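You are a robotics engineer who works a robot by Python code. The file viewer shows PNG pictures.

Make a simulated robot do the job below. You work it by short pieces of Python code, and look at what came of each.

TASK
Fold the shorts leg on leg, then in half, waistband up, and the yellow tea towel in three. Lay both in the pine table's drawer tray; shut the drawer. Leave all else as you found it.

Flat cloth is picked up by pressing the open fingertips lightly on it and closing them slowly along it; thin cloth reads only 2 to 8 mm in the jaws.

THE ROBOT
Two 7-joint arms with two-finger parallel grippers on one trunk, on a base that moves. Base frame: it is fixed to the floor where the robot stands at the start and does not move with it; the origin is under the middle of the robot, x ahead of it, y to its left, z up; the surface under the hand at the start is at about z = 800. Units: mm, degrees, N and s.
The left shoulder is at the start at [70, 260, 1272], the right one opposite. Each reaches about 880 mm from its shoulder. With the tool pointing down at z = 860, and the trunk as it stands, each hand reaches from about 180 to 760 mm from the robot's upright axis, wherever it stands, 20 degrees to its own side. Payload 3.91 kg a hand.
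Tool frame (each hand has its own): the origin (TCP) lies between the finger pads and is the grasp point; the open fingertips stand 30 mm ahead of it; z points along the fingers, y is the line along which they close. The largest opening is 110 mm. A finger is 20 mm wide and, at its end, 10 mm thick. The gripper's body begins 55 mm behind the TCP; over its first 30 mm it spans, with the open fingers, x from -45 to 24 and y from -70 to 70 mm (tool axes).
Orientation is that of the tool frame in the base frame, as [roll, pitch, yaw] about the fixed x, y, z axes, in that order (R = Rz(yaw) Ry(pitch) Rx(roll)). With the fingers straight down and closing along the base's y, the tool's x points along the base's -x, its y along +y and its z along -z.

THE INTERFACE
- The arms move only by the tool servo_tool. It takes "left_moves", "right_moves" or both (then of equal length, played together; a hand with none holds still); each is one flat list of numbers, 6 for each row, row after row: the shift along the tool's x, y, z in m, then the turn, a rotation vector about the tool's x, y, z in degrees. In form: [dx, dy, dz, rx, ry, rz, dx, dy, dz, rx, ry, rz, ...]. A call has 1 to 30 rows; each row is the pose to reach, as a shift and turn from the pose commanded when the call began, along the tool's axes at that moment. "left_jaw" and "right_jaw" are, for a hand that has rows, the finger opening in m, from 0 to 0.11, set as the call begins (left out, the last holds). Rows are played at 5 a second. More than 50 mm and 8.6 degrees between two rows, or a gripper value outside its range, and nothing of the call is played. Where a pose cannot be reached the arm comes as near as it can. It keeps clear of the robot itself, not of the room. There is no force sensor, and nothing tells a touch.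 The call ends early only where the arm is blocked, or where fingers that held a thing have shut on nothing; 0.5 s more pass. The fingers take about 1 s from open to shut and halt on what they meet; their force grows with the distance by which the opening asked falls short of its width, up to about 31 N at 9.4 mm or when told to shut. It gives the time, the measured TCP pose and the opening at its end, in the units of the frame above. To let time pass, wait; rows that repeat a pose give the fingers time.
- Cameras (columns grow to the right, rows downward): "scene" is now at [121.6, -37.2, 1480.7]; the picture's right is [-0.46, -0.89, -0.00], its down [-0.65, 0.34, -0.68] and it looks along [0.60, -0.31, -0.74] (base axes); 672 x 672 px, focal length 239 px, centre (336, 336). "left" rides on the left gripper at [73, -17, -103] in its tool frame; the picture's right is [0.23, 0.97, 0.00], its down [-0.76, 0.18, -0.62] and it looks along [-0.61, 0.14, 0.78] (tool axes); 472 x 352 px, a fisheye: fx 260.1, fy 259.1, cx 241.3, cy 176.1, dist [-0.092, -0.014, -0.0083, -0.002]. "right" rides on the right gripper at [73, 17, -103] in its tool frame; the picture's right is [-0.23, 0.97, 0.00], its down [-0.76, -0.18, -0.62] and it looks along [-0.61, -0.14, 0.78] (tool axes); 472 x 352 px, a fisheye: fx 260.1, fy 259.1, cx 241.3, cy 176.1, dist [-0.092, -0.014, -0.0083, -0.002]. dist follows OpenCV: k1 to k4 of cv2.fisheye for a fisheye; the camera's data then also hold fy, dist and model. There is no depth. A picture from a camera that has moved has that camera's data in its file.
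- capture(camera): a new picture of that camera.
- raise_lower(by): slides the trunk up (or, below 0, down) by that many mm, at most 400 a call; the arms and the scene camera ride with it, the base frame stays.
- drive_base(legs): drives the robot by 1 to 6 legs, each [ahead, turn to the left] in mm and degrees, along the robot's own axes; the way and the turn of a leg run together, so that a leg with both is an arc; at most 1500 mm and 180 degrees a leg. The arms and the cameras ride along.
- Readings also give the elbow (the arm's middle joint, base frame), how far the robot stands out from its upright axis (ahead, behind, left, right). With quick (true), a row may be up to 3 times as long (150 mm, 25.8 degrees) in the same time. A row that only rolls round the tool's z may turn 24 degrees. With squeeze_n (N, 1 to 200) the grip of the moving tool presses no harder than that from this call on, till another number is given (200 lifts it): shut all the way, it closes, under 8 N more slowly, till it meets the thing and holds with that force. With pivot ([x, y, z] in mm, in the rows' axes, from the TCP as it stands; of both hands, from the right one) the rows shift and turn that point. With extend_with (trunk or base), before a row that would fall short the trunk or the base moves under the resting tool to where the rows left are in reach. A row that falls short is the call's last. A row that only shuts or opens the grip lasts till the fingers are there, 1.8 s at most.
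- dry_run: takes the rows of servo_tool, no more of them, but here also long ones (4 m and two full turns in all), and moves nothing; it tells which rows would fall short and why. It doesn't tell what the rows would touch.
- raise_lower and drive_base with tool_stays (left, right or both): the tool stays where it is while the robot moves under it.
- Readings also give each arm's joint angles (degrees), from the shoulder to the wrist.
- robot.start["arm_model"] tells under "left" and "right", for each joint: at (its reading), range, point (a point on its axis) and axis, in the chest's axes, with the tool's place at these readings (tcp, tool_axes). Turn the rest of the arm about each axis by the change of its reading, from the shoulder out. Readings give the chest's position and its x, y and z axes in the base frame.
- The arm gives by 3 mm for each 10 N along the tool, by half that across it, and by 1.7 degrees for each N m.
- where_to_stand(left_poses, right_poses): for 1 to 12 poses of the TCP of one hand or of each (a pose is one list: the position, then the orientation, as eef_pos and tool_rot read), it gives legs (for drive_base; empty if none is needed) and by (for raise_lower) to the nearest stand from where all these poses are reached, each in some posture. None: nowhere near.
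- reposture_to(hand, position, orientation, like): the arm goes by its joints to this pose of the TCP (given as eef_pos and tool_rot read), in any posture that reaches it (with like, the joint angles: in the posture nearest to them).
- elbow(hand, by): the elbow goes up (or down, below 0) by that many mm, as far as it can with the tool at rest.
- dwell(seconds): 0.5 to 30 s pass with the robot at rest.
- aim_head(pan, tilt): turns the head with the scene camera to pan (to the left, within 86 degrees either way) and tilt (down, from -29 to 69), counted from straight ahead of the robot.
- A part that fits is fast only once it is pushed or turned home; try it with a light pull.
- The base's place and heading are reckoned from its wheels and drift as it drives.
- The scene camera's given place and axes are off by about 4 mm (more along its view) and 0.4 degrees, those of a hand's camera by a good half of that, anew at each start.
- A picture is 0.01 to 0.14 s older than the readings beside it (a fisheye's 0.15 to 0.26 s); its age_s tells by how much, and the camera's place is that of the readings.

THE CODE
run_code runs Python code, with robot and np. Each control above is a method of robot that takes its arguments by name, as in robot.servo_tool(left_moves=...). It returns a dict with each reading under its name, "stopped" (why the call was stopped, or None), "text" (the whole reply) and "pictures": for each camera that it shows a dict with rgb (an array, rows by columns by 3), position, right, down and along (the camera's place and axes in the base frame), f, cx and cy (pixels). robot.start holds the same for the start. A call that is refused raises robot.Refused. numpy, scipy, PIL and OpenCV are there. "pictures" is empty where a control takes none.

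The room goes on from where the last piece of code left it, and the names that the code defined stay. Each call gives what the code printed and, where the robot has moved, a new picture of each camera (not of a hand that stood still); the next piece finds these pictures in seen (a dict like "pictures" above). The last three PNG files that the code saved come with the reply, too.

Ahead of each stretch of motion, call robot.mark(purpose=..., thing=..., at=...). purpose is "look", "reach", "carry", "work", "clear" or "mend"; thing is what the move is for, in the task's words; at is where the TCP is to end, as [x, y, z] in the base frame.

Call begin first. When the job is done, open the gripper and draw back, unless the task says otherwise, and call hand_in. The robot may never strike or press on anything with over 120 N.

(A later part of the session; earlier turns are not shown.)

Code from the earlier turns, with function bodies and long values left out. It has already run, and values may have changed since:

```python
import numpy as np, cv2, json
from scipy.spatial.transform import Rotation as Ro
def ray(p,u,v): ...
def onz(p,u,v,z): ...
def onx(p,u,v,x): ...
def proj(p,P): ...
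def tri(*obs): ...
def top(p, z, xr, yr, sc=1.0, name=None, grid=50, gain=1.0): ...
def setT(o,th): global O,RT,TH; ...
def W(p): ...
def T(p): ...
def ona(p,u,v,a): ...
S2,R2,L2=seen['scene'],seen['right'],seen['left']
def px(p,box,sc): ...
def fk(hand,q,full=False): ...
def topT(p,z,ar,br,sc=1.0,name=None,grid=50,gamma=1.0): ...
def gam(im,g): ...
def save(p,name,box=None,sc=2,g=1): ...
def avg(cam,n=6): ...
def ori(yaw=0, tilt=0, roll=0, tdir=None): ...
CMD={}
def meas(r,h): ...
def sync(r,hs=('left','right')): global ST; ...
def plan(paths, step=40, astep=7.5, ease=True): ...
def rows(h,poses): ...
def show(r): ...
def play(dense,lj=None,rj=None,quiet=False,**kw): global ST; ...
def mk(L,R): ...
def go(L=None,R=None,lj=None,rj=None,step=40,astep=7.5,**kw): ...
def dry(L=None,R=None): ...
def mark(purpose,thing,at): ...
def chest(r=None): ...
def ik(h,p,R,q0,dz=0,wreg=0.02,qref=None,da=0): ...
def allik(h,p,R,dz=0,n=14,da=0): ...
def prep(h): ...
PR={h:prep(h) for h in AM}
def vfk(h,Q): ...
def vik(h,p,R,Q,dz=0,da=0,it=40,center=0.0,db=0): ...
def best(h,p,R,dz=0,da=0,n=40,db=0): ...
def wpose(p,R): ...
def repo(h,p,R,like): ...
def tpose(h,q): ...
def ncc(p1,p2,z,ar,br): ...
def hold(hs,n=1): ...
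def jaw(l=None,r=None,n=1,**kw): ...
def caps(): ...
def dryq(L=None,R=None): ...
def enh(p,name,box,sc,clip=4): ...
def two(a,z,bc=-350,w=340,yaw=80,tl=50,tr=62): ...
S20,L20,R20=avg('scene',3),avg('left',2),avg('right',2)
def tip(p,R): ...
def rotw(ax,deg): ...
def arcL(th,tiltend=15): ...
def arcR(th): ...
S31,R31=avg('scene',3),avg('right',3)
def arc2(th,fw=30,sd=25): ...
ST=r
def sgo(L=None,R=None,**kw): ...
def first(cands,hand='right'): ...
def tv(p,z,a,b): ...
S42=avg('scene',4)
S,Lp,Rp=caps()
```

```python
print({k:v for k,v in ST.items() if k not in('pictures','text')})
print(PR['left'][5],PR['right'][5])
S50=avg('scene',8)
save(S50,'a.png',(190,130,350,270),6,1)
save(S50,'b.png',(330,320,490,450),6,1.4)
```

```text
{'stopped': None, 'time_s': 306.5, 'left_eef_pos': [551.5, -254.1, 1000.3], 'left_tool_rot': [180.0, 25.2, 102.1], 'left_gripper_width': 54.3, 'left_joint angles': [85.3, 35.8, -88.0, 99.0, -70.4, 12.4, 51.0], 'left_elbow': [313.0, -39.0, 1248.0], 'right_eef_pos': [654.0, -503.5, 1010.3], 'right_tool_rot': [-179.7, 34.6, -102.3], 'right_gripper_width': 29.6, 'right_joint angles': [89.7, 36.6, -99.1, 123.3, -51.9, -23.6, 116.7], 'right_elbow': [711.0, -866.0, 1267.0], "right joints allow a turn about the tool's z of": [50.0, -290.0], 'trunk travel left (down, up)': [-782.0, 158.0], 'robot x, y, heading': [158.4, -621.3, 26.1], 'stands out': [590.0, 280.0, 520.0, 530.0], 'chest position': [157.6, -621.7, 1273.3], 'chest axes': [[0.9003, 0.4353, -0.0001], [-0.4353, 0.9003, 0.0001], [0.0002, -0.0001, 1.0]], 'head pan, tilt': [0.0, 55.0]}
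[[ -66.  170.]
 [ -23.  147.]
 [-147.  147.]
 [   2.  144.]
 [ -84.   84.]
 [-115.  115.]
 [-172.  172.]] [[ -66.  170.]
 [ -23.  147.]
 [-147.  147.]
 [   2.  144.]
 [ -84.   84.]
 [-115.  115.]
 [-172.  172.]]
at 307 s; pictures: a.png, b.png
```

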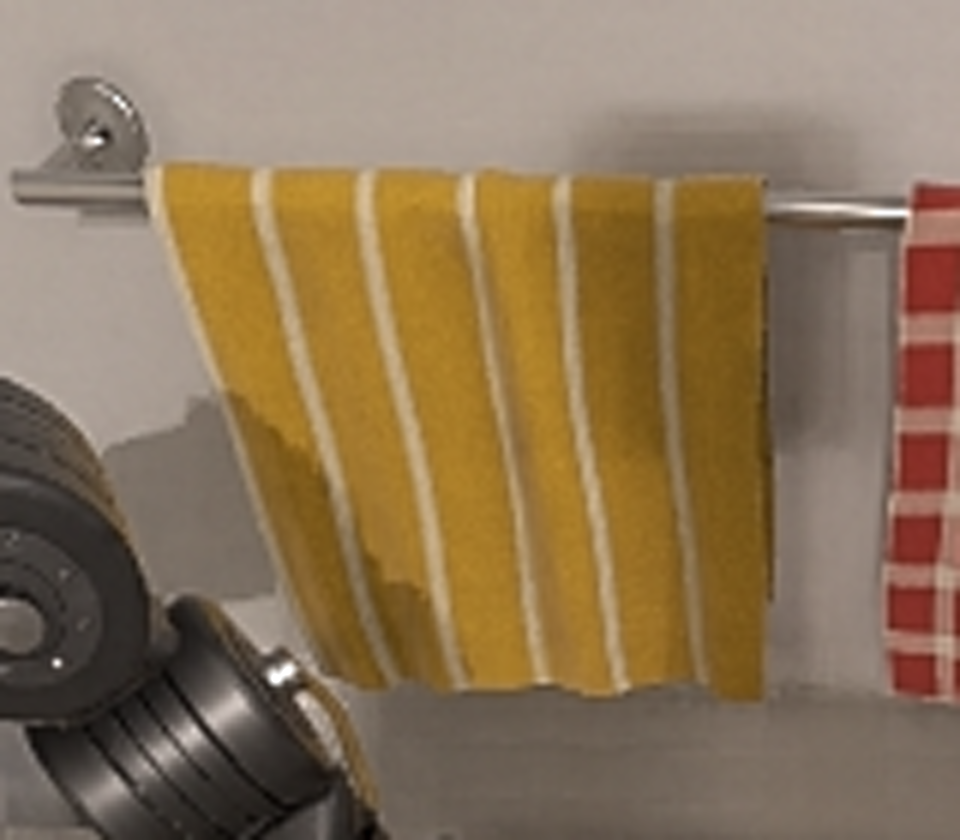

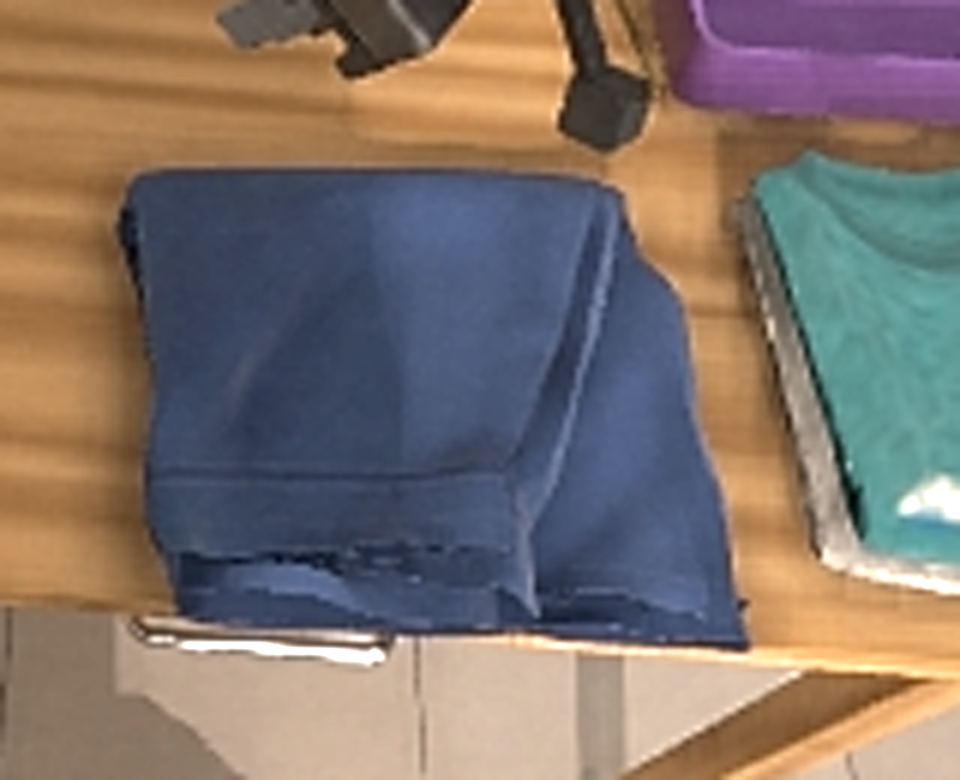

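```python
def basenow():
    x,y,h=ST['robot x, y, heading'];p=T([x,y,0]);return p[0],p[1],h-np.degrees(np.arctan2(RT[1,0],RT[0,0])),ST['chest position'][2]
def emu(w,B):
    a,b,h,z=basenow();Rz=rotw('z',h-B[2])
    return [(np.array([a,b,z])+Rz@(np.array(p,float)-np.array([B[0],B[1],B[3]])),Rz@R) for p,R in w]
def dryB(B,L=None,R=None):
    return dryq(L=emu(L,B) if L else None,R=emu(R,B) if R else None)
def follow(h,w,B=None,q0=None,verbose=True):
    q=np.array([ST[h+'_joint angles'] if q0 is None else q0],float)
    ww=emu(w,B) if B else w
    cur=CMD[h];out=[]
    for (p,R),(p0,R0) in zip(ww,w):
        rv=Ro.from_matrix(cur[1].T@R).as_rotvec()
        for f in np.linspace(0,1,7)[1:]:
            q,e,m,el=vik(h,cur[0]*(1-f)+p*f,cur[1]@Ro.from_rotvec(rv*f).as_matrix(),q,it=14,center=0.3)
        cur=(p,R)
        c,A=chest();Ps=T(c+vfk(h,q)[2][0]@A.T)
        if B:
            a,b,hh,z=basenow();Ps=(Ps-np.array([a,b,z]))@rotw('z',hh-B[2])+np.array([B[0],B[1],B[3]])
        if verbose: print('  ',h[0],np.round(p0),'e %.0f m %.0f'%(e[0],m[0]),q[0].round().astype(int),'elb',Ps[3].round(),'w5',Ps[4].round(),'w6',Ps[5].round(),'w7',Ps[6].round())
        out.append((e[0],m[0]))
    return np.array(out)
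print(basenow())
def pair(a,z,tl,bl,br,side=0):
    return ([a,bl,z],rotw('y',-tl)@ori(-90,side)),([a,br,z],rotw('y',-tl)@ori(90,side))
def seq(ks,side=0):
    ps=[pair(*k,side=side) for k in ks];return [p[0] for p in ps],[p[1] for p in ps]
ks=[(380,980,80,10,-210),(470,955,118,10,-210),(495,1005,118,10,-210),(400,1100,112,5,-215),(280,1220,90,-10,-230),(180,1250,75,-30,-250)]
L,R=seq(ks)
for B in[(-240,-335,12,1273),(-240,-335,15,1170),(-230,-335,20,1150),(-280,-150,0,1170)]:
    print(B,dryB(B,L=L),'|',dryB(B,R=R))
    follow('left',L,B);follow('right',R,B)
```

```text
[ 400    5 1100] e 0 m 48 [ 34  27 -51  92  36  -7 -59] elb [-50. 122. 994.] w5 [155.  10. 993.] w6 [ 224.    5. 1029.] w7 [ 275.    5. 1049.]
   l [ 280  -10 1220] e 0 m 9 [ 44  44 -50 135  18 -65 -47] elb [ -63.  218. 1081.] w5 [  57.   38. 1169.] w6 [  90.  -10. 1220.] w7 [ 145.  -10. 1220.]
   l [ 180  -30 1250] e 53 m 0 [ 148   31 -147  144  -27  -56   74] elb [ -69.  153. 1541.] w5 [  26.    6. 1385.] w6 [  48.  -14. 1314.] w7 [ 100.  -15. 1297.]
   r [ 380 -210  980] e 20 m 0 [  86  -23 -138   69  -84  -60  130] elb [ 177. -344. 1228.] w5 [ 181. -169. 1072.] w6 [ 209. -211. 1013.] w7 [ 263. -209. 1002.]
   r [ 470 -210  955] e 37 m 0 [  65  -23 -147   30  -42  -92   90] elb [ 141. -355. 1107.] w5 [ 244. -201.  964.] w6 [ 275. -201.  893.] w7 [ 325. -204.  916.]
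   r [ 495 -210 1005] e 25 m 0 [  73  -16 -147   40  -17  -94   69] elb [ 184. -387. 1144.] w5 [ 288. -242.  993.] w6 [ 317. -213.  928.] w7 [ 366. -216.  952.]
   r [ 400 -215 1100] e 0 m 0 [  84   -5 -120   81  -42 -115   70] elb [ 232. -443. 1218.] w5 [ 230. -239. 1102.] w6 [ 224. -215. 1029.] w7 [ 275. -215. 1050.]
   r [ 280 -230 1220] e 68 m 0 [  95   13 -106  119   10 -115    6] elb [ 259. -554. 1295.] w5 [ 181. -342. 1232.] w6 [ 146. -273. 1224.] w7 [ 201. -271. 1223.]
   r [ 180 -250 1250] e 111 m 0 [  30  -23  -18  144  -84 -115  -11] elb [  40. -383.  988.] w5 [  92. -393. 1216.] w6 [  45. -335. 1237.] w7 [  98. -321. 1230.]
(-240, -335, 15, 1170) left hand would fall short: row 6 (row 6: joint 3, 4 at its end (1 is at the shoulder); short by 23.0 mm and 3.0 degrees; the last pose is in reach with the trunk moved b | right hand would fall short: row 1, 2, 3, 4, 5, 6 (row 1: the arm would meet the robot's body; short by 24.0 mm and 11.0 degrees; no clear posture reaches the last pose f
   l [380  10 980] e 0 m 38 [ 68  41 -91 106  18 -48 -19] elb [ -24.  225. 1054.] w5 [ 139.   65. 1003.] w6 [ 193.   10. 1013.] w7 [ 247.   10. 1003.]
   l [470  10 955] e 0 m 28 [ 51  13 -78  49  56   5 -30] elb [ 32.  63. 938.] w5 [233.   4. 832.] w6 [302.  10. 866.] w7 [351.  10. 892.]
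   l [ 495   10 1005] e 0 m 36 [ 54  13 -71  53  47   4 -35] elb [ 44.  68. 956.] w5 [257.   5. 883.] w6 [327.  10. 916.] w7 [376.  10. 942.]
   l [ 400    5 1100] e 0 m 42 [ 53  31 -69  99  42 -24 -51] elb [-15. 172. 977.] w5 [167.  25. 980.] w6 [ 224.    5. 1029.] w7 [ 275.    5. 1049.]
   l [ 280  -10 1220] e 0 m 11 [ 97  46 -74 133 -53 -64  44] elb [ -32.  250. 1212.] w5 [  56.   40. 1268.] w6 [  90.  -10. 1220.] w7 [ 145.  -10. 1220.]
   l [ 180  -30 1250] e 9 m 0 [ 169   24 -147  144  -28  -39   87] elb [-185.   91. 1512.] w5 [ -40.  -25. 1369.] w6 [   4.  -28. 1305.] w7 [  57.  -29. 1291.]
   r [ 380 -210  980] e 26 m 0 [ 108  -23 -142   90  -84  -43  143] elb [ 171. -325. 1253.] w5 [ 163. -179. 1071.] w6 [ 212. -219. 1026.] w7 [ 266. -217. 1014.]
   r [ 470 -210  955] e 0 m 11 [  79  -12 -135   53  -49 -103   91] elb [ 211. -381. 1082.] w5 [ 282. -209.  941.] w6 [ 302. -210.  866.] w7 [ 351. -210.  892.]
   r [ 495 -210 1005] e 0 m 12 [  86  -11 -135   56  -48  -99   89] elb [ 222. -387. 1121.] w5 [ 301. -211.  989.] w6 [ 327. -210.  916.] w7 [ 376. -210.  942.]
   r [ 400 -215 1100] e 0 m 0 [  96    4 -117   96  -25 -115   48] elb [ 259. -471. 1193.] w5 [ 235. -262. 1090.] w6 [ 224. -215. 1029.] w7 [ 275. -215. 1050.]
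   r [ 280 -230 1220] e 81 m 0 [  84   18  -73  122  -10 -115   -6] elb [ 271. -561. 1142.] w5 [ 193. -350. 1208.] w6 [ 157. -282. 1215.] w7 [ 212. -279. 1216.]
   r [ 180 -250 1250] e 146 m 0 [  46  -23  -12  144  -49 -115  -46] elb [ 114. -352.  951.] w5 [ 112. -388. 1182.] w6 [  69. -355. 1238.] w7 [ 120. -335. 1233.]
(-230, -335, 20, 1150) every row is in reach | right hand would fall short: row 1, 2, 3, 4, 5, 6 (row 1: the arm would meet the robot's body; short by 22.0 mm and 12.0 degrees; no clear posture reaches the last pose f
   l [380  10 980] e 0 m 39 [ 71  36 -91 105  12 -48 -15] elb [ -30.  223. 1046.] w5 [ 140.   66. 1007.] w6 [ 193.   10. 1013.] w7 [ 247.   10. 1003.]
   l [470  10 955] e 0 m 30 [ 54   9 -81  48  54   4 -29] elb [ 28.  62. 929.] w5 [233.   5. 832.] w6 [302.  10. 866.] w7 [351.  10. 892.]
   l [ 495   10 1005] e 0 m 31 [ 57   8 -74  51  46   4 -34] elb [ 41.  65. 949.] w5 [258.   6. 882.] w6 [327.  10. 916.] w7 [376.  10. 942.]
   l [ 400    5 1100] e 0 m 44 [ 58  27 -72  97  40 -25 -49] elb [-17. 170. 971.] w5 [168.  27. 979.] w6 [ 224.    5. 1029.] w7 [ 275.    5. 1049.]
   l [ 280  -10 1220] e 0 m 15 [ 94  39 -67 129 -57 -61  42] elb [ -35.  242. 1185.] w5 [  53.   40. 1266.] w6 [  90.  -10. 1220.] w7 [ 145.  -10. 1220.]
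   l [ 180  -30 1250] e 0 m 1 [ 145   35 -103  143  -67  -33   93] elb [-137.  179. 1415.] w5 [ -55.  -32. 1357.] w6 [  -3.  -30. 1299.] w7 [  50.  -30. 1285.]
   r [ 380 -210  980] e 28 m 0 [ 115  -23 -147  101  -84  -36  153] elb [ 170. -294. 1268.] w5 [ 156. -180. 1064.] w6 [ 213. -219. 1029.] w7 [ 267. -217. 1016.]
   r [ 470 -210  955] e 0 m 1 [  82    0 -126   69  -47 -114   83] elb [ 264. -407. 1078.] w5 [ 297. -218.  943.] w6 [ 302. -210.  866.] w7 [ 351. -210.  892.]
   r [ 495 -210 1005] e 0 m 6 [  87    1 -125   70  -51 -109   84] elb [ 272. -412. 1115.] w5 [ 316. -217.  992.] w6 [ 327. -210.  916.] w7 [ 376. -210.  942.]
   r [ 400 -215 1100] e 27 m 0 [ 108    8 -136  105   10 -115   29] elb [ 277. -461. 1248.] w5 [ 261. -291. 1088.] w6 [ 242. -230. 1043.] w7 [ 294. -229. 1063.]
   r [ 280 -230 1220] e 98 m 0 [  98   27  -91  127   15 -115  -14] elb [ 299. -574. 1197.] w5 [ 212. -357. 1192.] w6 [ 173. -292. 1208.] w7 [ 228. -287. 1209.]
   r [ 180 -250 1250] e 177 m 0 [ 151   -2 -147  144   84 -115    1] elb [ 106. -458. 1467.] w5 [ 111. -370. 1251.] w6 [  53. -319. 1261.] w7 [ 104. -298. 1267.]
(-280, -150, 0, 1170) left hand would fall short: row 2, 3, 4, 5, 6 (row 2: joint 3, 5 at its end (1 is at the shoulder); short by 39.0 mm and 15.0 degrees; the last pose is in reach with the  | right hand would fall short: row 2, 3, 5, 6 (row 2: joint 3 at its end (1 is at the shoulder); short by 25.0 mm and 10.0 degrees; another posture of the arm reaches the l
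   l [380  10 980] e 0 m 12 [ 101   24 -135  111    1  -80   40] elb [ 144.  239. 1218.] w5 [ 188.   69. 1063.] w6 [ 193.   10. 1013.] w7 [ 247.   10. 1003.]
   l [470  10 955] e 31 m 0 [  86   -2 -147   66  -60 -103  122] elb [ 165.   75. 1119.] w5 [271. -39. 944.] w6 [284.  -2. 877.] w7 [332.   1. 903.]
   l [ 495   10 1005] e 41 m 0 [  94   -2 -147   70  -55  -99  115] elb [ 169.   79. 1169.] w5 [ 283.  -38. 1001.] w6 [303.  -8. 933.] w7 [352.  -4. 959.]
   l [ 400    5 1100] e 0 m 9 [ 104   13 -129  102  -63 -106  102] elb [ 158.  169. 1243.] w5 [ 216.  -11. 1104.] w6 [ 224.    5. 1029.] w7 [ 275.    5. 1049.]
   l [ 280  -10 1220] e 0 m 9 [  72   29  -58  135   -5 -102  -23] elb [ 125.  266. 1082.] w5 [ 106.   60. 1190.] w6 [  90.  -10. 1220.] w7 [ 145.  -10. 1220.]
   l [ 180  -30 1250] e 46 m 0 [ 131   17 -133  144   84 -115  -35] elb [  81.  198. 1398.] w5 [  58.   36. 1231.] w6 [  30.  -20. 1277.] w7 [  84.  -23. 1267.]
   r [ 380 -210  980] e 0 m 5 [  95    2 -117   97  -79  -77  106] elb [ 166. -397. 1191.] w5 [ 189. -189. 1088.] w6 [ 193. -210. 1013.] w7 [ 247. -210. 1004.]
   r [ 470 -210  955] e 33 m 0 [  86  -11 -147   62  -40  -98   97] elb [ 154. -322. 1121.] w5 [ 259. -195.  955.] w6 [ 284. -203.  882.] w7 [ 333. -207.  908.]
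   r [ 495 -210 1005] e 37 m 0 [  93  -10 -147   64  -34  -93   91] elb [ 158. -329. 1161.] w5 [ 277. -202. 1004.] w6 [ 309. -202.  934.] w7 [ 357. -207.  959.]
   r [ 400 -215 1100] e 0 m 11 [ 101    4 -122   94  -58 -104   91] elb [ 163. -410. 1224.] w5 [ 213. -214. 1106.] w6 [ 224. -215. 1029.] w7 [ 275. -215. 1050.]
   r [ 280 -230 1220] e 0 m 8 [  71   16  -54  129  -21 -107  -14] elb [ 144. -492. 1069.] w5 [ 112. -302. 1203.] w6 [  90. -230. 1220.] w7 [ 145. -230. 1220.]
   r [ 180 -250 1250] e 65 m 0 [  47  -23   -6  144  -44 -115  -57] elb [  64. -261.  958.] w5 [  54. -310. 1186.] w6 [  26. -276. 1249.] w7 [  80. -271. 1242.]
at 307 s; pictures: scene
```

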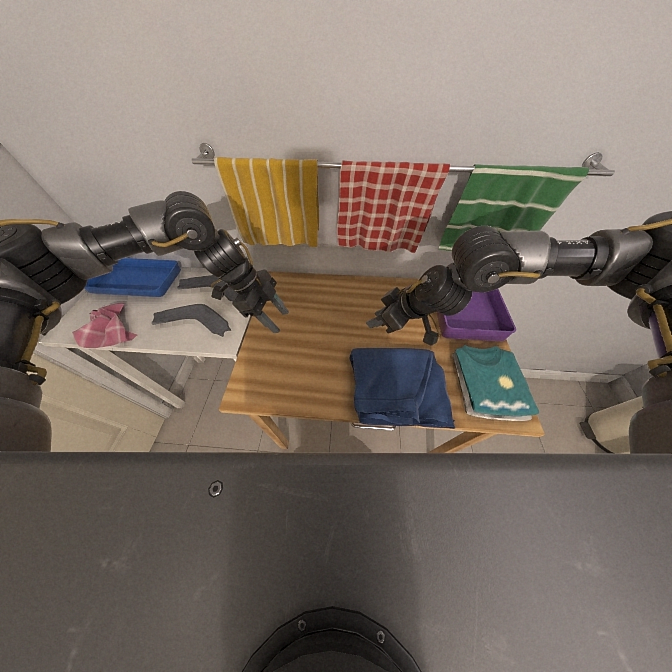

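```python
def dryfull(L=None,R=None,B=None):
    args={}
    for h,w in mk(L,R).items():
        args[h+'_moves']=rows(h,emu(w,B) if B else w)
    return robot.dry_run(**args)['text']
import re
def brief(t):
    if t.startswith('every'): return 'OK'
    return re.sub(r'\(1 is at the shoulder\)|would fall short','',t)[:130]
bl,br=-57,-275
ks=[(400,975,90,8,-210),(470,960,125,8,-210),(497,1007,125,8,-210),(400,1110,110,0,-218),(260,1240,70,-45,-263),(200,1260,55,bl,br),(360,1250,55,bl,br),(80,930,10,bl,br),(150,880,-25,bl,br),(225,835,-40,bl,br),(370,830,5,bl,br),(240,930,10,bl,br),(85,840,40,bl,br)]
for side in(35,45):
  L,R=seq(ks,side)
  for B in[(-240,-335,15,1170),(-230,-335,20,1200),(-280,-150,0,1170),(-280,-150,0,1230),(-280,-150,0,1273),(-265,-250,10,1200)]:
    print(side,B,'\n    L',brief(dryfull(L=L,B=B)),'\n    R',brief(dryfull(R=R,B=B)))
```

```text
35 (-240, -335, 15, 1170) 
    L OK 
    R right hand : row 5, 6, 7, 8, 9, 10, 11, 12, 13 (row 5: the arm would meet the robot's body; short by 5.0 mm and 1.0 degrees; anoth
35 (-230, -335, 20, 1200) 
    L left hand : row 2, 3 (row 2: the arm is stretched; short by 7.0 mm and 3.0 degrees; another posture of the arm reaches the last po 
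    R right hand : row 5, 6, 7, 8, 9, 10, 11, 12, 13 (row 5: joint 5 at its end ; short by 103.0 mm and 21.0 degrees; another posture of
35 (-280, -150, 0, 1170) 
    L OK 
    R OK
35 (-280, -150, 0, 1230) 
    L OK 
    R OK
35 (-280, -150, 0, 1273) 
    L OK 
    R OK
35 (-265, -250, 10, 1200) 
    L OK 
    R right hand : row 8 (row 8: joint 3, 4 at its end ; short by 118.0 mm and 12.0 degrees; another posture of the arm reaches the last
45 (-240, -335, 15, 1170) 
    L left hand : row 3 (row 3: the arm is stretched; short by 46.0 mm and 1.0 degrees; another posture of the arm reaches the last pose 
    R right hand : row 8, 9 (row 8: joint 3, 4 at its end ; short by 153.0 mm and 16.0 degrees; another posture of the arm reaches the l
45 (-230, -335, 20, 1200) 
    L left hand : row 2, 3 (row 2: the arm is stretched; short by 16.0 mm and 7.0 degrees; another posture of the arm reaches the last p 
    R right hand : row 6, 8, 9 (row 6: joint 3, 4 at its end ; short by 65.0 mm and 15.0 degrees; another posture of the arm reaches the
45 (-280, -150, 0, 1170) 
    L OK 
    R OK
45 (-280, -150, 0, 1230) 
    L OK 
    R OK
45 (-280, -150, 0, 1273) 
    L OK 
    R right hand : row 2, 3 (row 2: the arm is stretched; short by 4.0 mm and 2.0 degrees; another posture of the arm reaches the last p
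45 (-265, -250, 10, 1200) 
    L left hand : row 3 (row 3: the arm is stretched; short by 9.0 mm and 0.0 degrees; another posture of the arm reaches the last pose; 
    R right hand : row 8 (row 8: joint 3, 4 at its end ; short by 119.0 mm and 12.0 degrees; another posture of the arm reaches the last
at 307 s; pictures: scene
```

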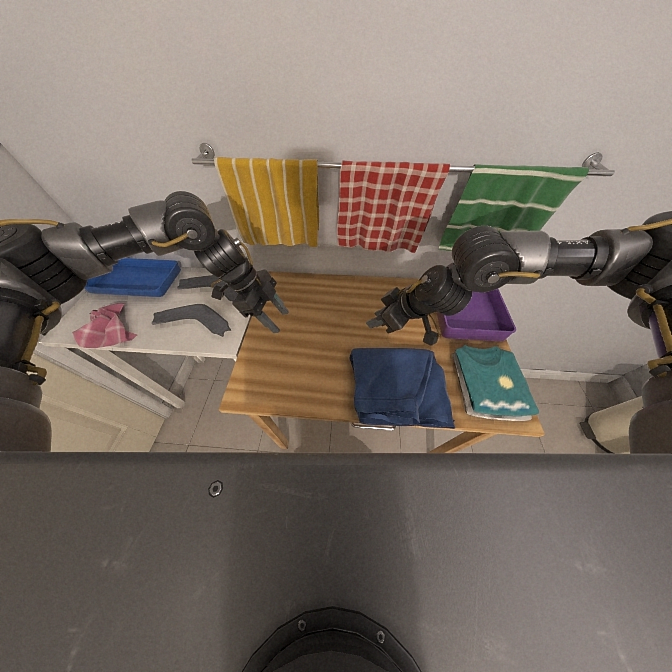

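```python
mark('reach','yellow tea towel',[497,-100,1007])
a,b,h,z=basenow();d=np.array([-278-a,-148-b]);th=np.degrees(np.arctan2(d[1],d[0]))
r=robot.drive_base(legs=[[0,float(th-h)],[float(np.linalg.norm(d)),0],[0,float(-th)]]);sync(r);show(r);print(basenow())
r=robot.raise_lower(by=-50);sync(r);show(r);print(basenow())
S51=avg('scene',8)
topT(S51,800,(-60,620),(-900,80),1.0,'t.png')
save(S51,'a.png',(250,110,450,290),5,1)
```

```text
left [236.3  15.9 999.8] err [0. 0. 0.] 0.0 w 54.3 q [86, 36, -88, 99, -71, 13, 51] elb [ 116.  312. 1246.]
  right [ 219.3 -252.1 1009.8] err [0. 0. 0.] 0.0 w 29.6 q [91, 36, -100, 124, -51, -23, 118] elb [ 115. -604. 1270.]
  t 315.1 chest z 1269.9 stopped None
(np.float64(-278.19806756002447), np.float64(-143.71918871837565), np.float64(-0.02115600402578366), 1269.9)
  left [236.2  15.8 950.5] err [0. 0. 0.] 0.0 w 54.3 q [86, 36, -88, 99, -71, 13, 51] elb [ 115.  312. 1196.]
  right [ 218.6 -252.2  960.1] err [0. 0. 0.] 0.0 w 29.6 q [91, 36, -100, 124, -51, -24, 118] elb [ 115. -603. 1220.]
  t 316.4 chest z 1219.2 stopped None
(np.float64(-278.19806756002447), np.float64(-143.71918871837565), np.float64(-0.02115600402578366), 1219.2)
at 316 s; pictures: scene, right, left, t.png, a.png
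```

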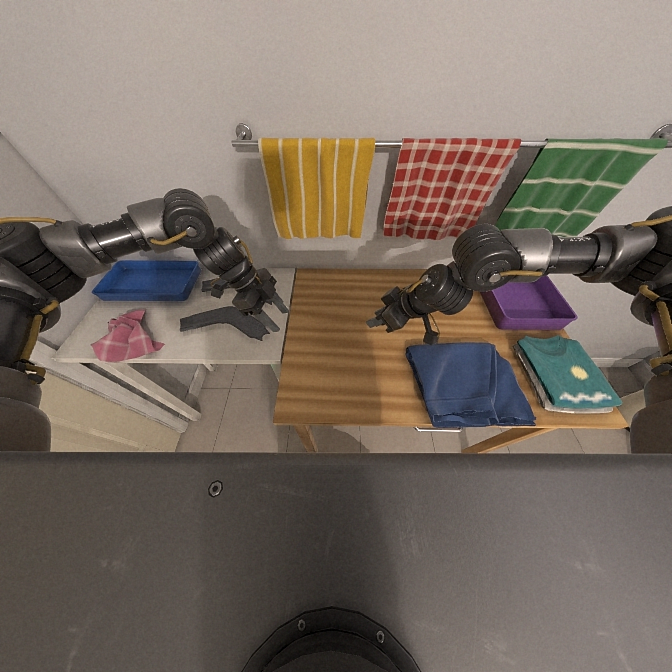

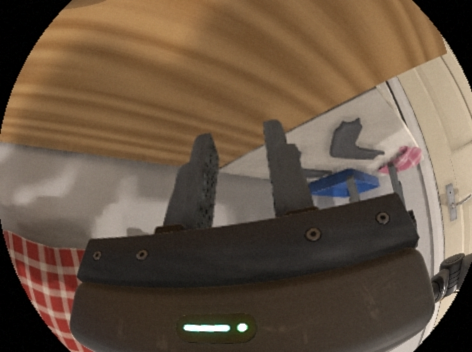

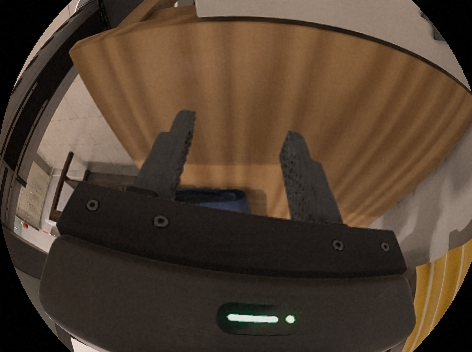

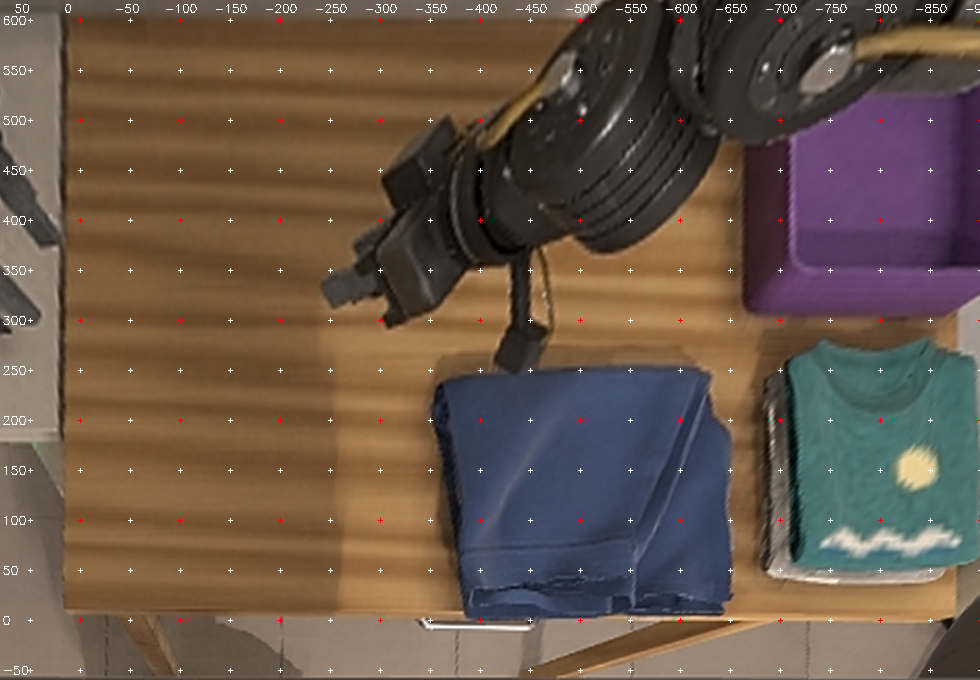

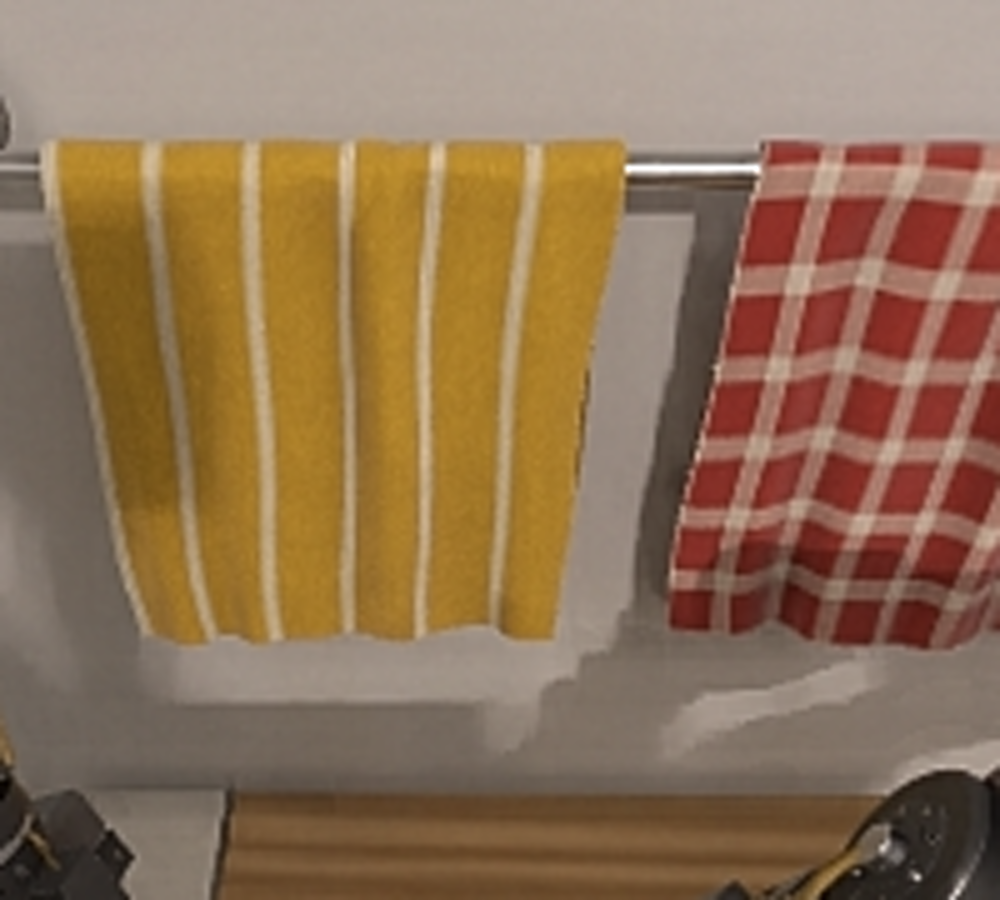

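```python
f=px(S51,(250,110),5)
for uv in[(145,633),(555,637),(497,625),(212,640),(42,145),(625,145),(670,630)]:
    print(uv,ona(*f(*uv),522).round())
ks=[(330,985,55,18,-225),(410,965,105,18,-200)]
L,R=seq(ks,35)
print(dryq(L=L,R=R))
mark('reach','yellow tea towel',[497,-95,1007])
sgo(L=L,R=R,lj=56,rj=56)
S52,L52,R52=avg('scene'),avg('left'),avg('right')
save(L52,'l.png',None,2,1.2);save(R52,'r.png',None,2,1.2);save(S52,'a.png',(220,110,460,330),4,1)
```

```text
(145, 633) [522.  35. 989.]
(555, 637) [ 522. -219.  987.]
(497, 625) [ 522. -183.  995.]
(212, 640) [522.  -6. 984.]
(42, 145) [ 522.   34. 1231.]
(625, 145) [ 522. -230. 1231.]
(670, 630) [ 522. -290.  991.]
every row is in reach
  left [411.3  18.1 963.8] err [ 1.3  0.1 -1.2] 0.3 w 54.3 q [48, 35, -80, 82, 34, 5, -39] elb [  35.  311. 1004.]
  right [ 412.1 -200.8  964.4] err [ 2.1 -0.8 -0.6] 0.4 w 55.9 q [60, 23, -105, 77, 50, -10, -32] elb [ 100. -525. 1034.]
  t 320.9 chest z 1219.9 stopped None
at 321 s; pictures: scene, right, left, l.png, r.png, a.png
```

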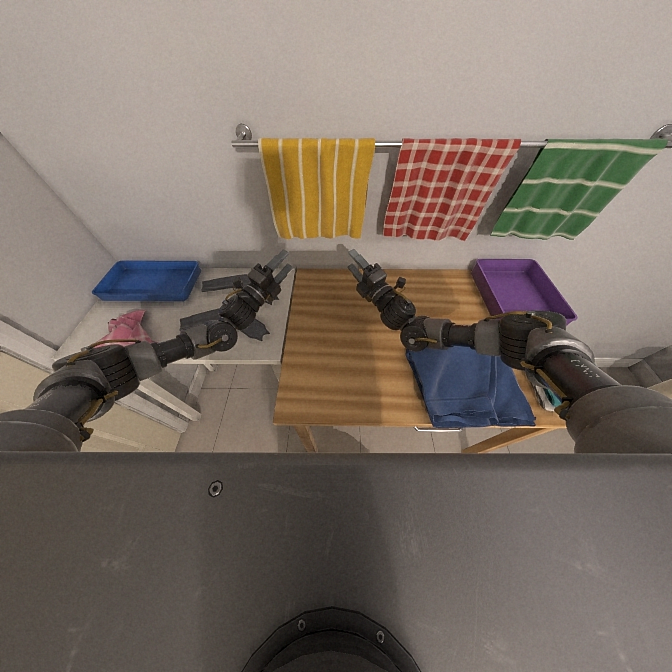

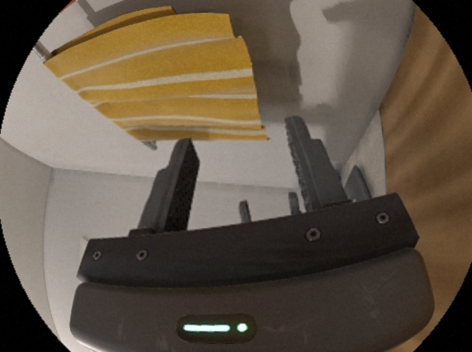

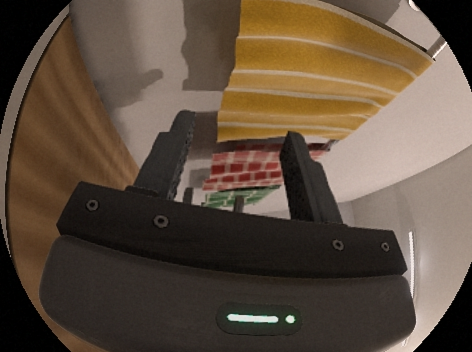

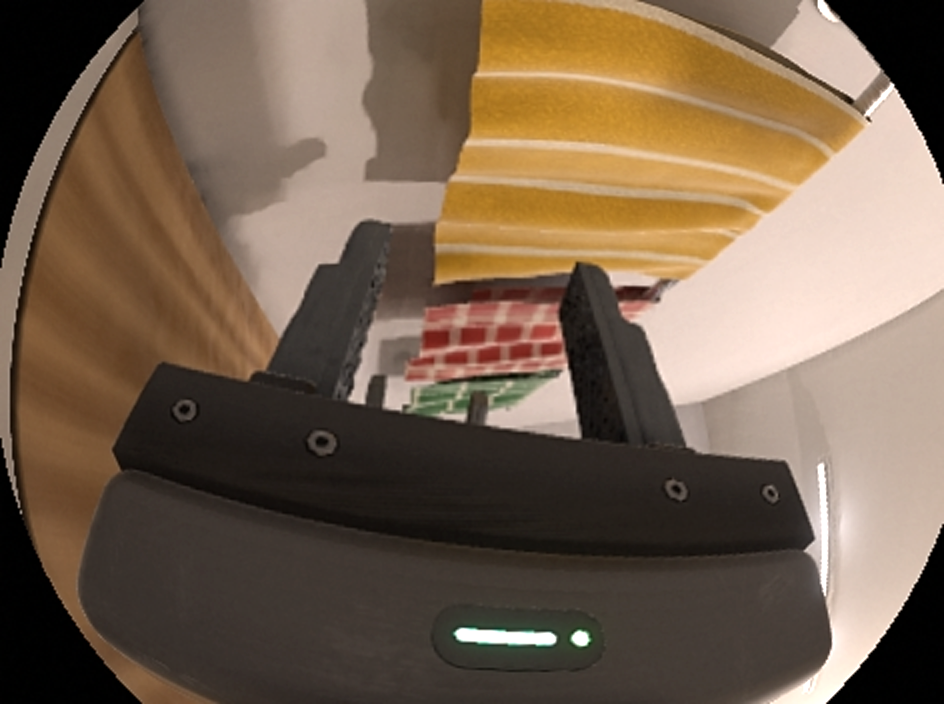

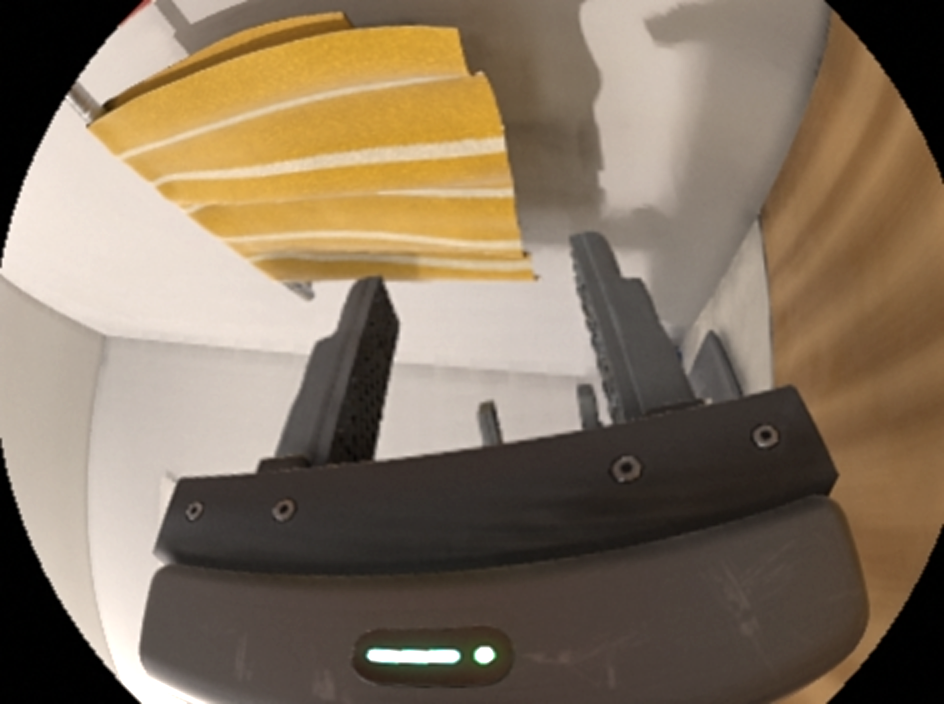

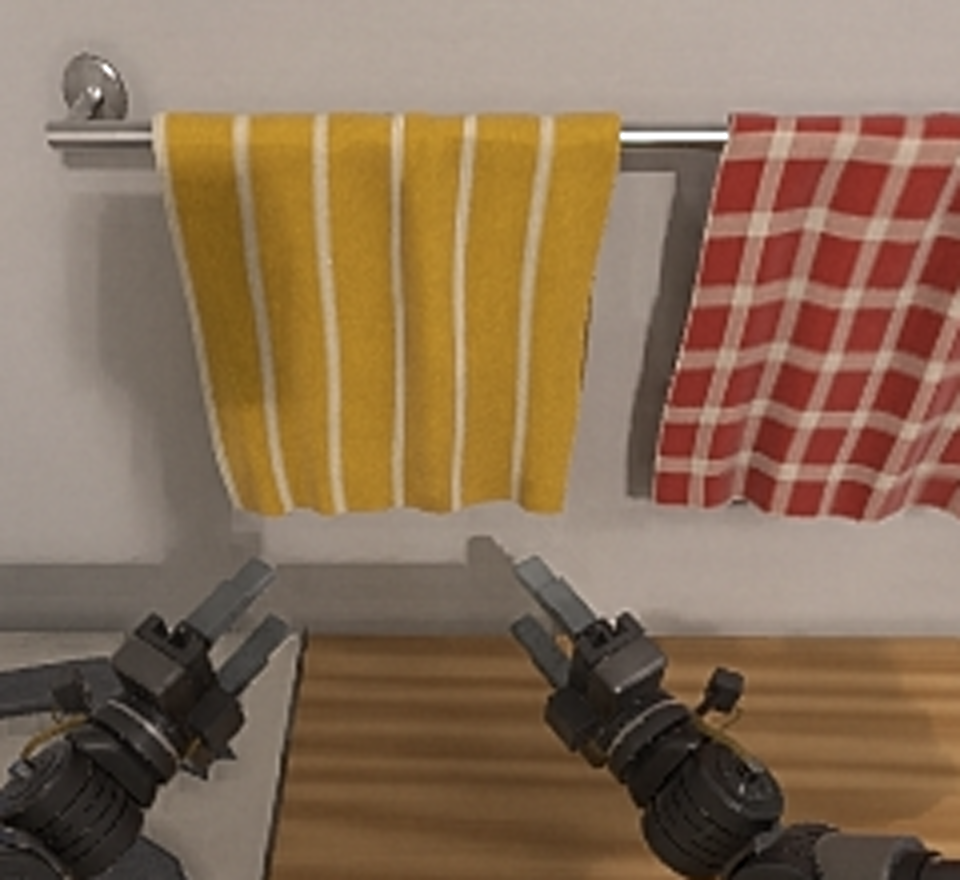

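```python
fs=px(S52,(220,110),4);fl=px(L52,(0,0),2);fr=px(R52,(0,0),2)
def tt(n,*o):
    X,e=tri(*o);print(n,T(X).round(1),e);return T(X)
tt('left corner',fs(240,508),fr(535,279))
tt('right corner',fs(562,513),fr(466,76))
tt('right corner?',fs(562,513),fl(435,282))
tt('right corner all',fs(562,513),fl(435,282),fr(466,76))
tt('right corner b',fs(562,513),fl(435,282),fr(457,28))
tt('stripe2',fs(290,513),fl(474,76),fr(530,260))
tt('stripe3',fs(340,513),fl(464,145),fr(522,247))
tt('stripe4',fs(400,510),fl(451,178),fr(514,194))
tt('stripe5',fs(457,511),fl(438,224),fr(504,144))
tt('stripe6',fs(517,500),fl(435,248),fr(478,74))
for a in(535,545,555): print(ona(*fr(343,13),a).round())
tt('top right',fs(620,116),fr(88,126))
tt('top left',fs(153,116),fl(868,125))
for a in (515,525): print(ona(*fr(88,126),a).round(),ona(*fl(868,125),a).round())
```

```text
left corner [529.   33.9 983.6] [0.2, 0.2]
right corner [ 504.1 -210.2  987.2] [9.5, 9.5]
right corner? [ 525.4 -217.5  984.2] [1.9, 1.9]
right corner all [ 514.5 -206.2  985.1] [11.5, 6.8, 11.3]
right corner b [ 522.4 -214.5  985. ] [3.5, 2.7, 2.9]
stripe2 [527.   -4.8 981. ] [0.4, 2.1, 2.2]
stripe3 [519.3 -43.8 982.8] [3.0, 2.7, 2.9]
stripe4 [529.2 -88.5 982.2] [2.9, 2.9, 3.0]
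stripe5 [ 527.9 -134.2  980.9] [2.2, 2.2, 2.5]
stripe6 [ 534.  -179.6  985.3] [4.1, 3.3, 4.2]
[ 535. -220. 1032.]
[ 545. -214. 1038.]
[ 555. -208. 1044.]
top right [ 529.5 -228.1 1228.3] [3.4, 3.4]
top left [ 533.9   35.6 1227.4] [2.0, 2.0]
[ 515. -234. 1200.] [ 515.   46. 1192.]
[ 525. -228. 1219.] [ 525.   40. 1210.]
at 321 s; pictures: none, as the robot has not moved
```

```python
def RL(tl,side=35): return rotw('y',-tl)@ori(-90,side)
def RR(tl,side=35): return rotw('y',-tl)@ori(90,side)
L=[([486,22,978],RL(118)),([503,20,990],RL(123)),([512,19,1004],RL(125))]
R=[([478,-203,978],RR(118)),([495,-201,990],RR(123)),([504,-200,1004],RR(125))]
print(dryq(L=L,R=R));follow('left',L);follow('right',R);
```

```text
every row is in reach
Traceback (most recent call last):
  File "code97", line 5, in <module>
    print(dryq(L=L,R=R));follow('left',L);follow('right',R);
                         ~~~~~~^^^^^^^^^^
  File "code92", line 15, in follow
    q,e,m,el=vik(h,cur[0]*(1-f)+p*f,cur[1]@Ro.from_rotvec(rv*f).as_matrix(),q,it=14,center=0.3)
                                ~^~
TypeError: can't multiply sequence by non-int of type 'numpy.float64'
at 321 s; pictures: scene
```

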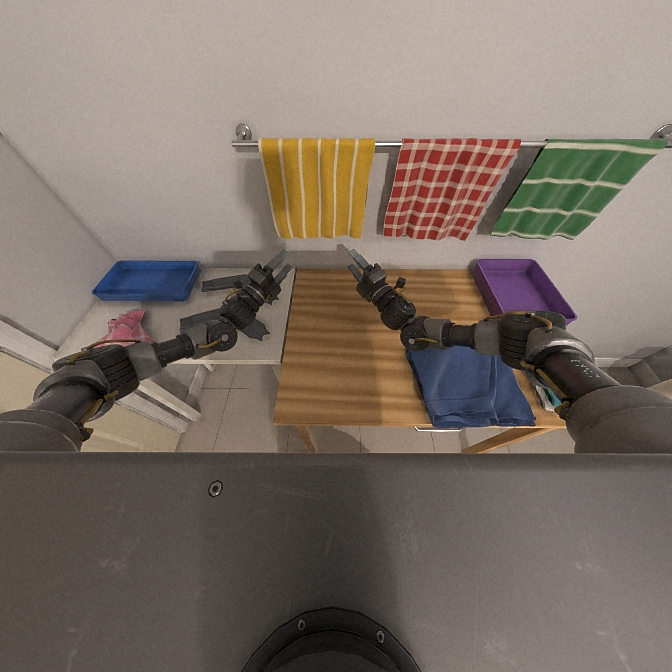

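```python
A_=lambda w:[(np.array(p,float),R) for p,R in w]
follow('left',A_(L));follow('right',A_(R));
```

```text
l [486.  22. 978.] e 0 m 43 [ 50  20 -71  49  36  30 -38] elb [ 76. 221. 992.] w5 [273. 145. 892.] w6 [348. 131. 905.] w7 [388.  99. 926.]
   l [503.  20. 990.] e 0 m 35 [ 51  14 -65  37  35  41 -40] elb [ 91. 181. 996.] w5 [296. 131. 894.] w6 [372. 129. 905.] w7 [410.  97. 930.]
   l [ 512.   19. 1004.] e 0 m 31 [ 53  12 -60  33  32  45 -43] elb [  99.  169. 1003.] w5 [307. 127. 906.] w6 [384. 128. 915.] w7 [421.  96. 941.]
   r [ 478. -203.  978.] e 0 m 34 [ 53  11 -84  46  45  19 -36] elb [  96. -446.  996.] w5 [ 270. -338.  884.] w6 [ 340. -312.  905.] w7 [ 380. -280.  926.]
   r [ 495. -201.  990.] e 0 m 28 [ 52   5 -73  34  41  32 -41] elb [  99. -405.  996.] w5 [ 290. -322.  889.] w6 [ 364. -310.  905.] w7 [ 402. -278.  930.]
   r [ 504. -200. 1004.] e 0 m 26 [ 53   3 -65  33  35  37 -47] elb [ 102. -396. 1001.] w5 [ 300. -318.  904.] w6 [ 376. -309.  915.] w7 [ 413. -277.  941.]
at 321 s; pictures: none, as the robot has not moved
```

```python
L=[([484,22,979],RL(115)),([503,20,991],RL(122)),([512,19,1004],RL(125))]
R=[([476,-203,979],RR(115)),([495,-201,991],RR(122)),([504,-200,1004],RR(125))]
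sgo(L=L,R=R,step=[30,15,10])
S53,L53,R53=avg('scene'),avg('left'),avg('right')
save(L53,'l.png',None,2,1.2);save(R53,'r.png',None,2,1.2);save(S53,'a.png',(230,180,410,320),5,1)
```

```text
left [ 512.4   18.6 1002.8] err [ 0.4 -0.4 -1.2] 0.2 w 54.3 q [54, 10, -64, 28, 38, 45, -37] elb [ 102.  158. 1007.]
  right [ 505.4 -200.3 1003.4] err [ 1.4 -0.3 -0.6] 0.3 w 55.9 q [56, -3, -74, 16, 48, 39, -31] elb [ 107. -356. 1015.]
  t 323.4 chest z 1219.9 stopped None
at 324 s; pictures: scene, right, left, l.png, r.png, a.png
```

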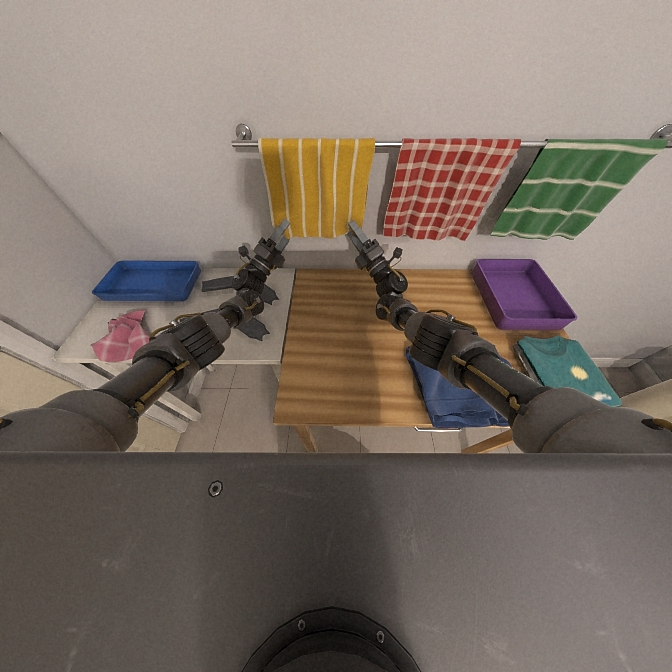

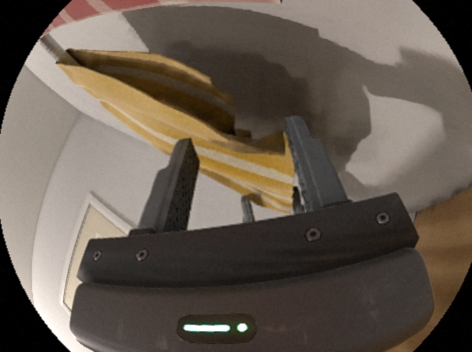

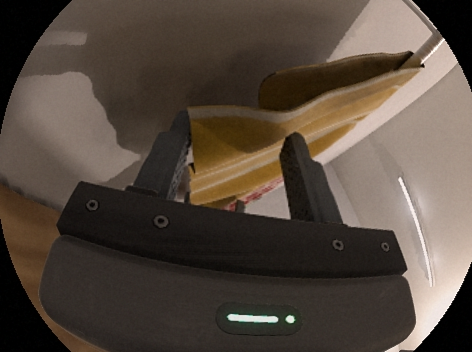

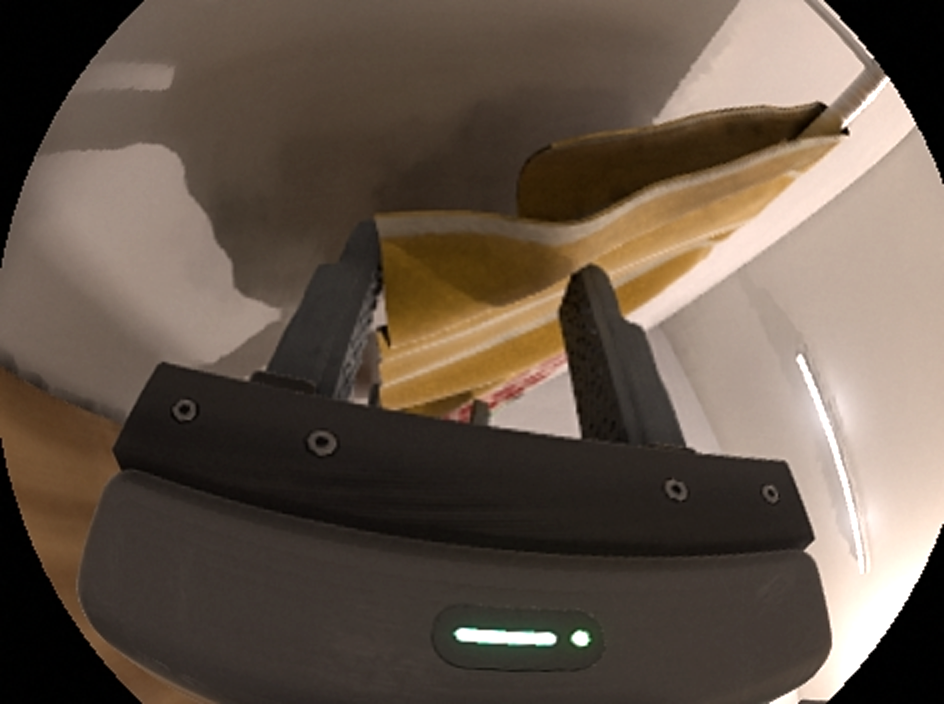

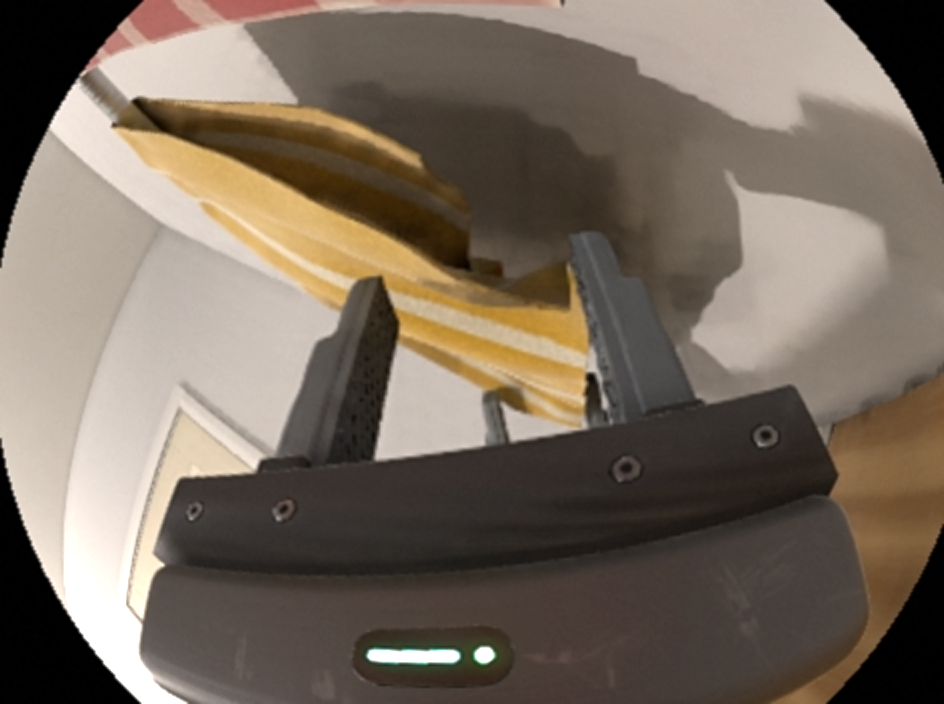

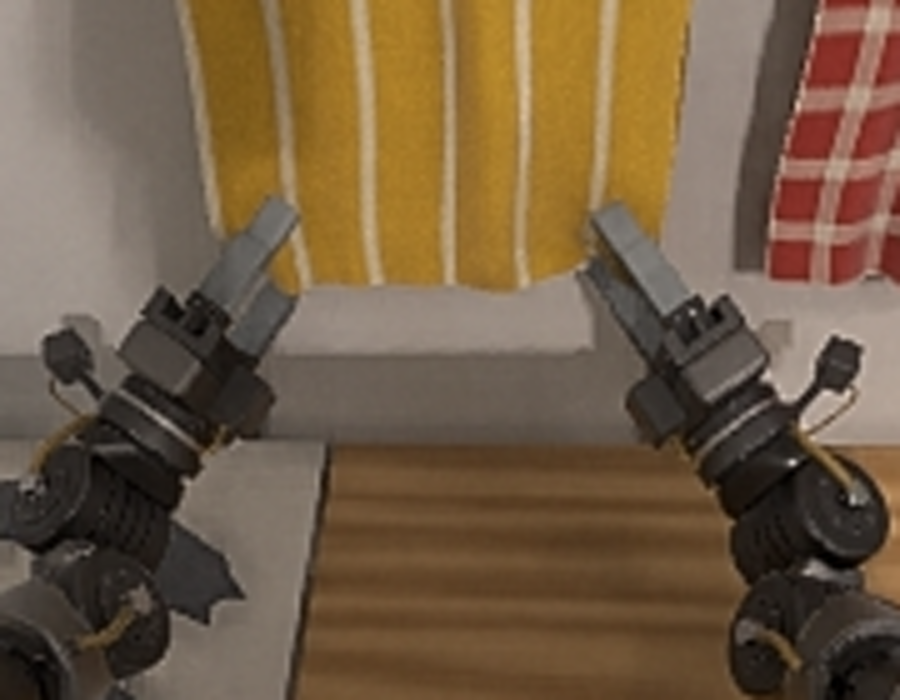

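```python
fs=px(S53,(230,180),5);fl=px(L53,(0,0),2);fr=px(R53,(0,0),2)
for h in('left','right'):
    p,Rm=meas(ST,h);w=ST[h+'_gripper_width'];sg=-np.sign(Rm[2,1])
    for s in(30,20,10,0):
        q=p+Rm@np.array([0,sg*w/2,s]);uv=(proj(S53,W(q))-np.array([230,180])+0.5)*5
        c=L53 if h=='left' else R53
        print(h,s,q.round(),uv.round(),[(proj(c,W(q+Rm[:,0]*x))*2).round() for x in(10,-10)])
X=tt('left corner',fs(240,280),fl(377,217));p,Rm=meas(ST,'left');print((X-p)@Rm)
X=tt('stripe2',fs(305,287),fl(385,345));print((X-p)@Rm)
X=tt('right corner',fs(660,275),fr(570,265));p,Rm=meas(ST,'right');print((X-p)@Rm)
X=tt('stripe6',fs(590,268),fr(586,360));print((X-p)@Rm)
```

```text
left 30 [548.   1. 995.] [303. 252.] [array([398., 227.]), array([389., 286.])]
left 20 [541.   7. 990.] [294. 265.] [array([393., 242.]), array([383., 304.])]
left 10 [535.  13. 985.] [285. 278.] [array([387., 260.]), array([378., 324.])]
left 0 [528.  19. 981.] [276. 291.] [array([380., 281.]), array([372., 347.])]
right 30 [ 541. -183.  994.] [597. 259.] [array([570., 227.]), array([579., 286.])]
right 20 [ 535. -189.  990.] [606. 272.] [array([575., 242.]), array([585., 304.])]
right 10 [ 528. -195.  985.] [615. 285.] [array([582., 260.]), array([591., 324.])]
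right 0 [ 521. -200.  980.] [625. 298.] [array([589., 281.]), array([597., 347.])]
left corner [539.   42.8 983.7] [2.4, 2.4]
[ 26.08902749 -30.79628607  -5.07655481]
stripe2 [526.1  -1.2 983.1] [1.2, 1.2]
[-16.1905904  -24.02179894  11.27643375]
right corner [ 525.  -220.8  989.8] [3.4, 3.4]
[21.58426734 22.3824617  -4.84508118]
stripe6 [ 521.6 -176.5  988.7] [10.0, 10.0]
[-16.67373638  21.30624222  17.79242978]
at 324 s; pictures: none, as the robot has not moved
```

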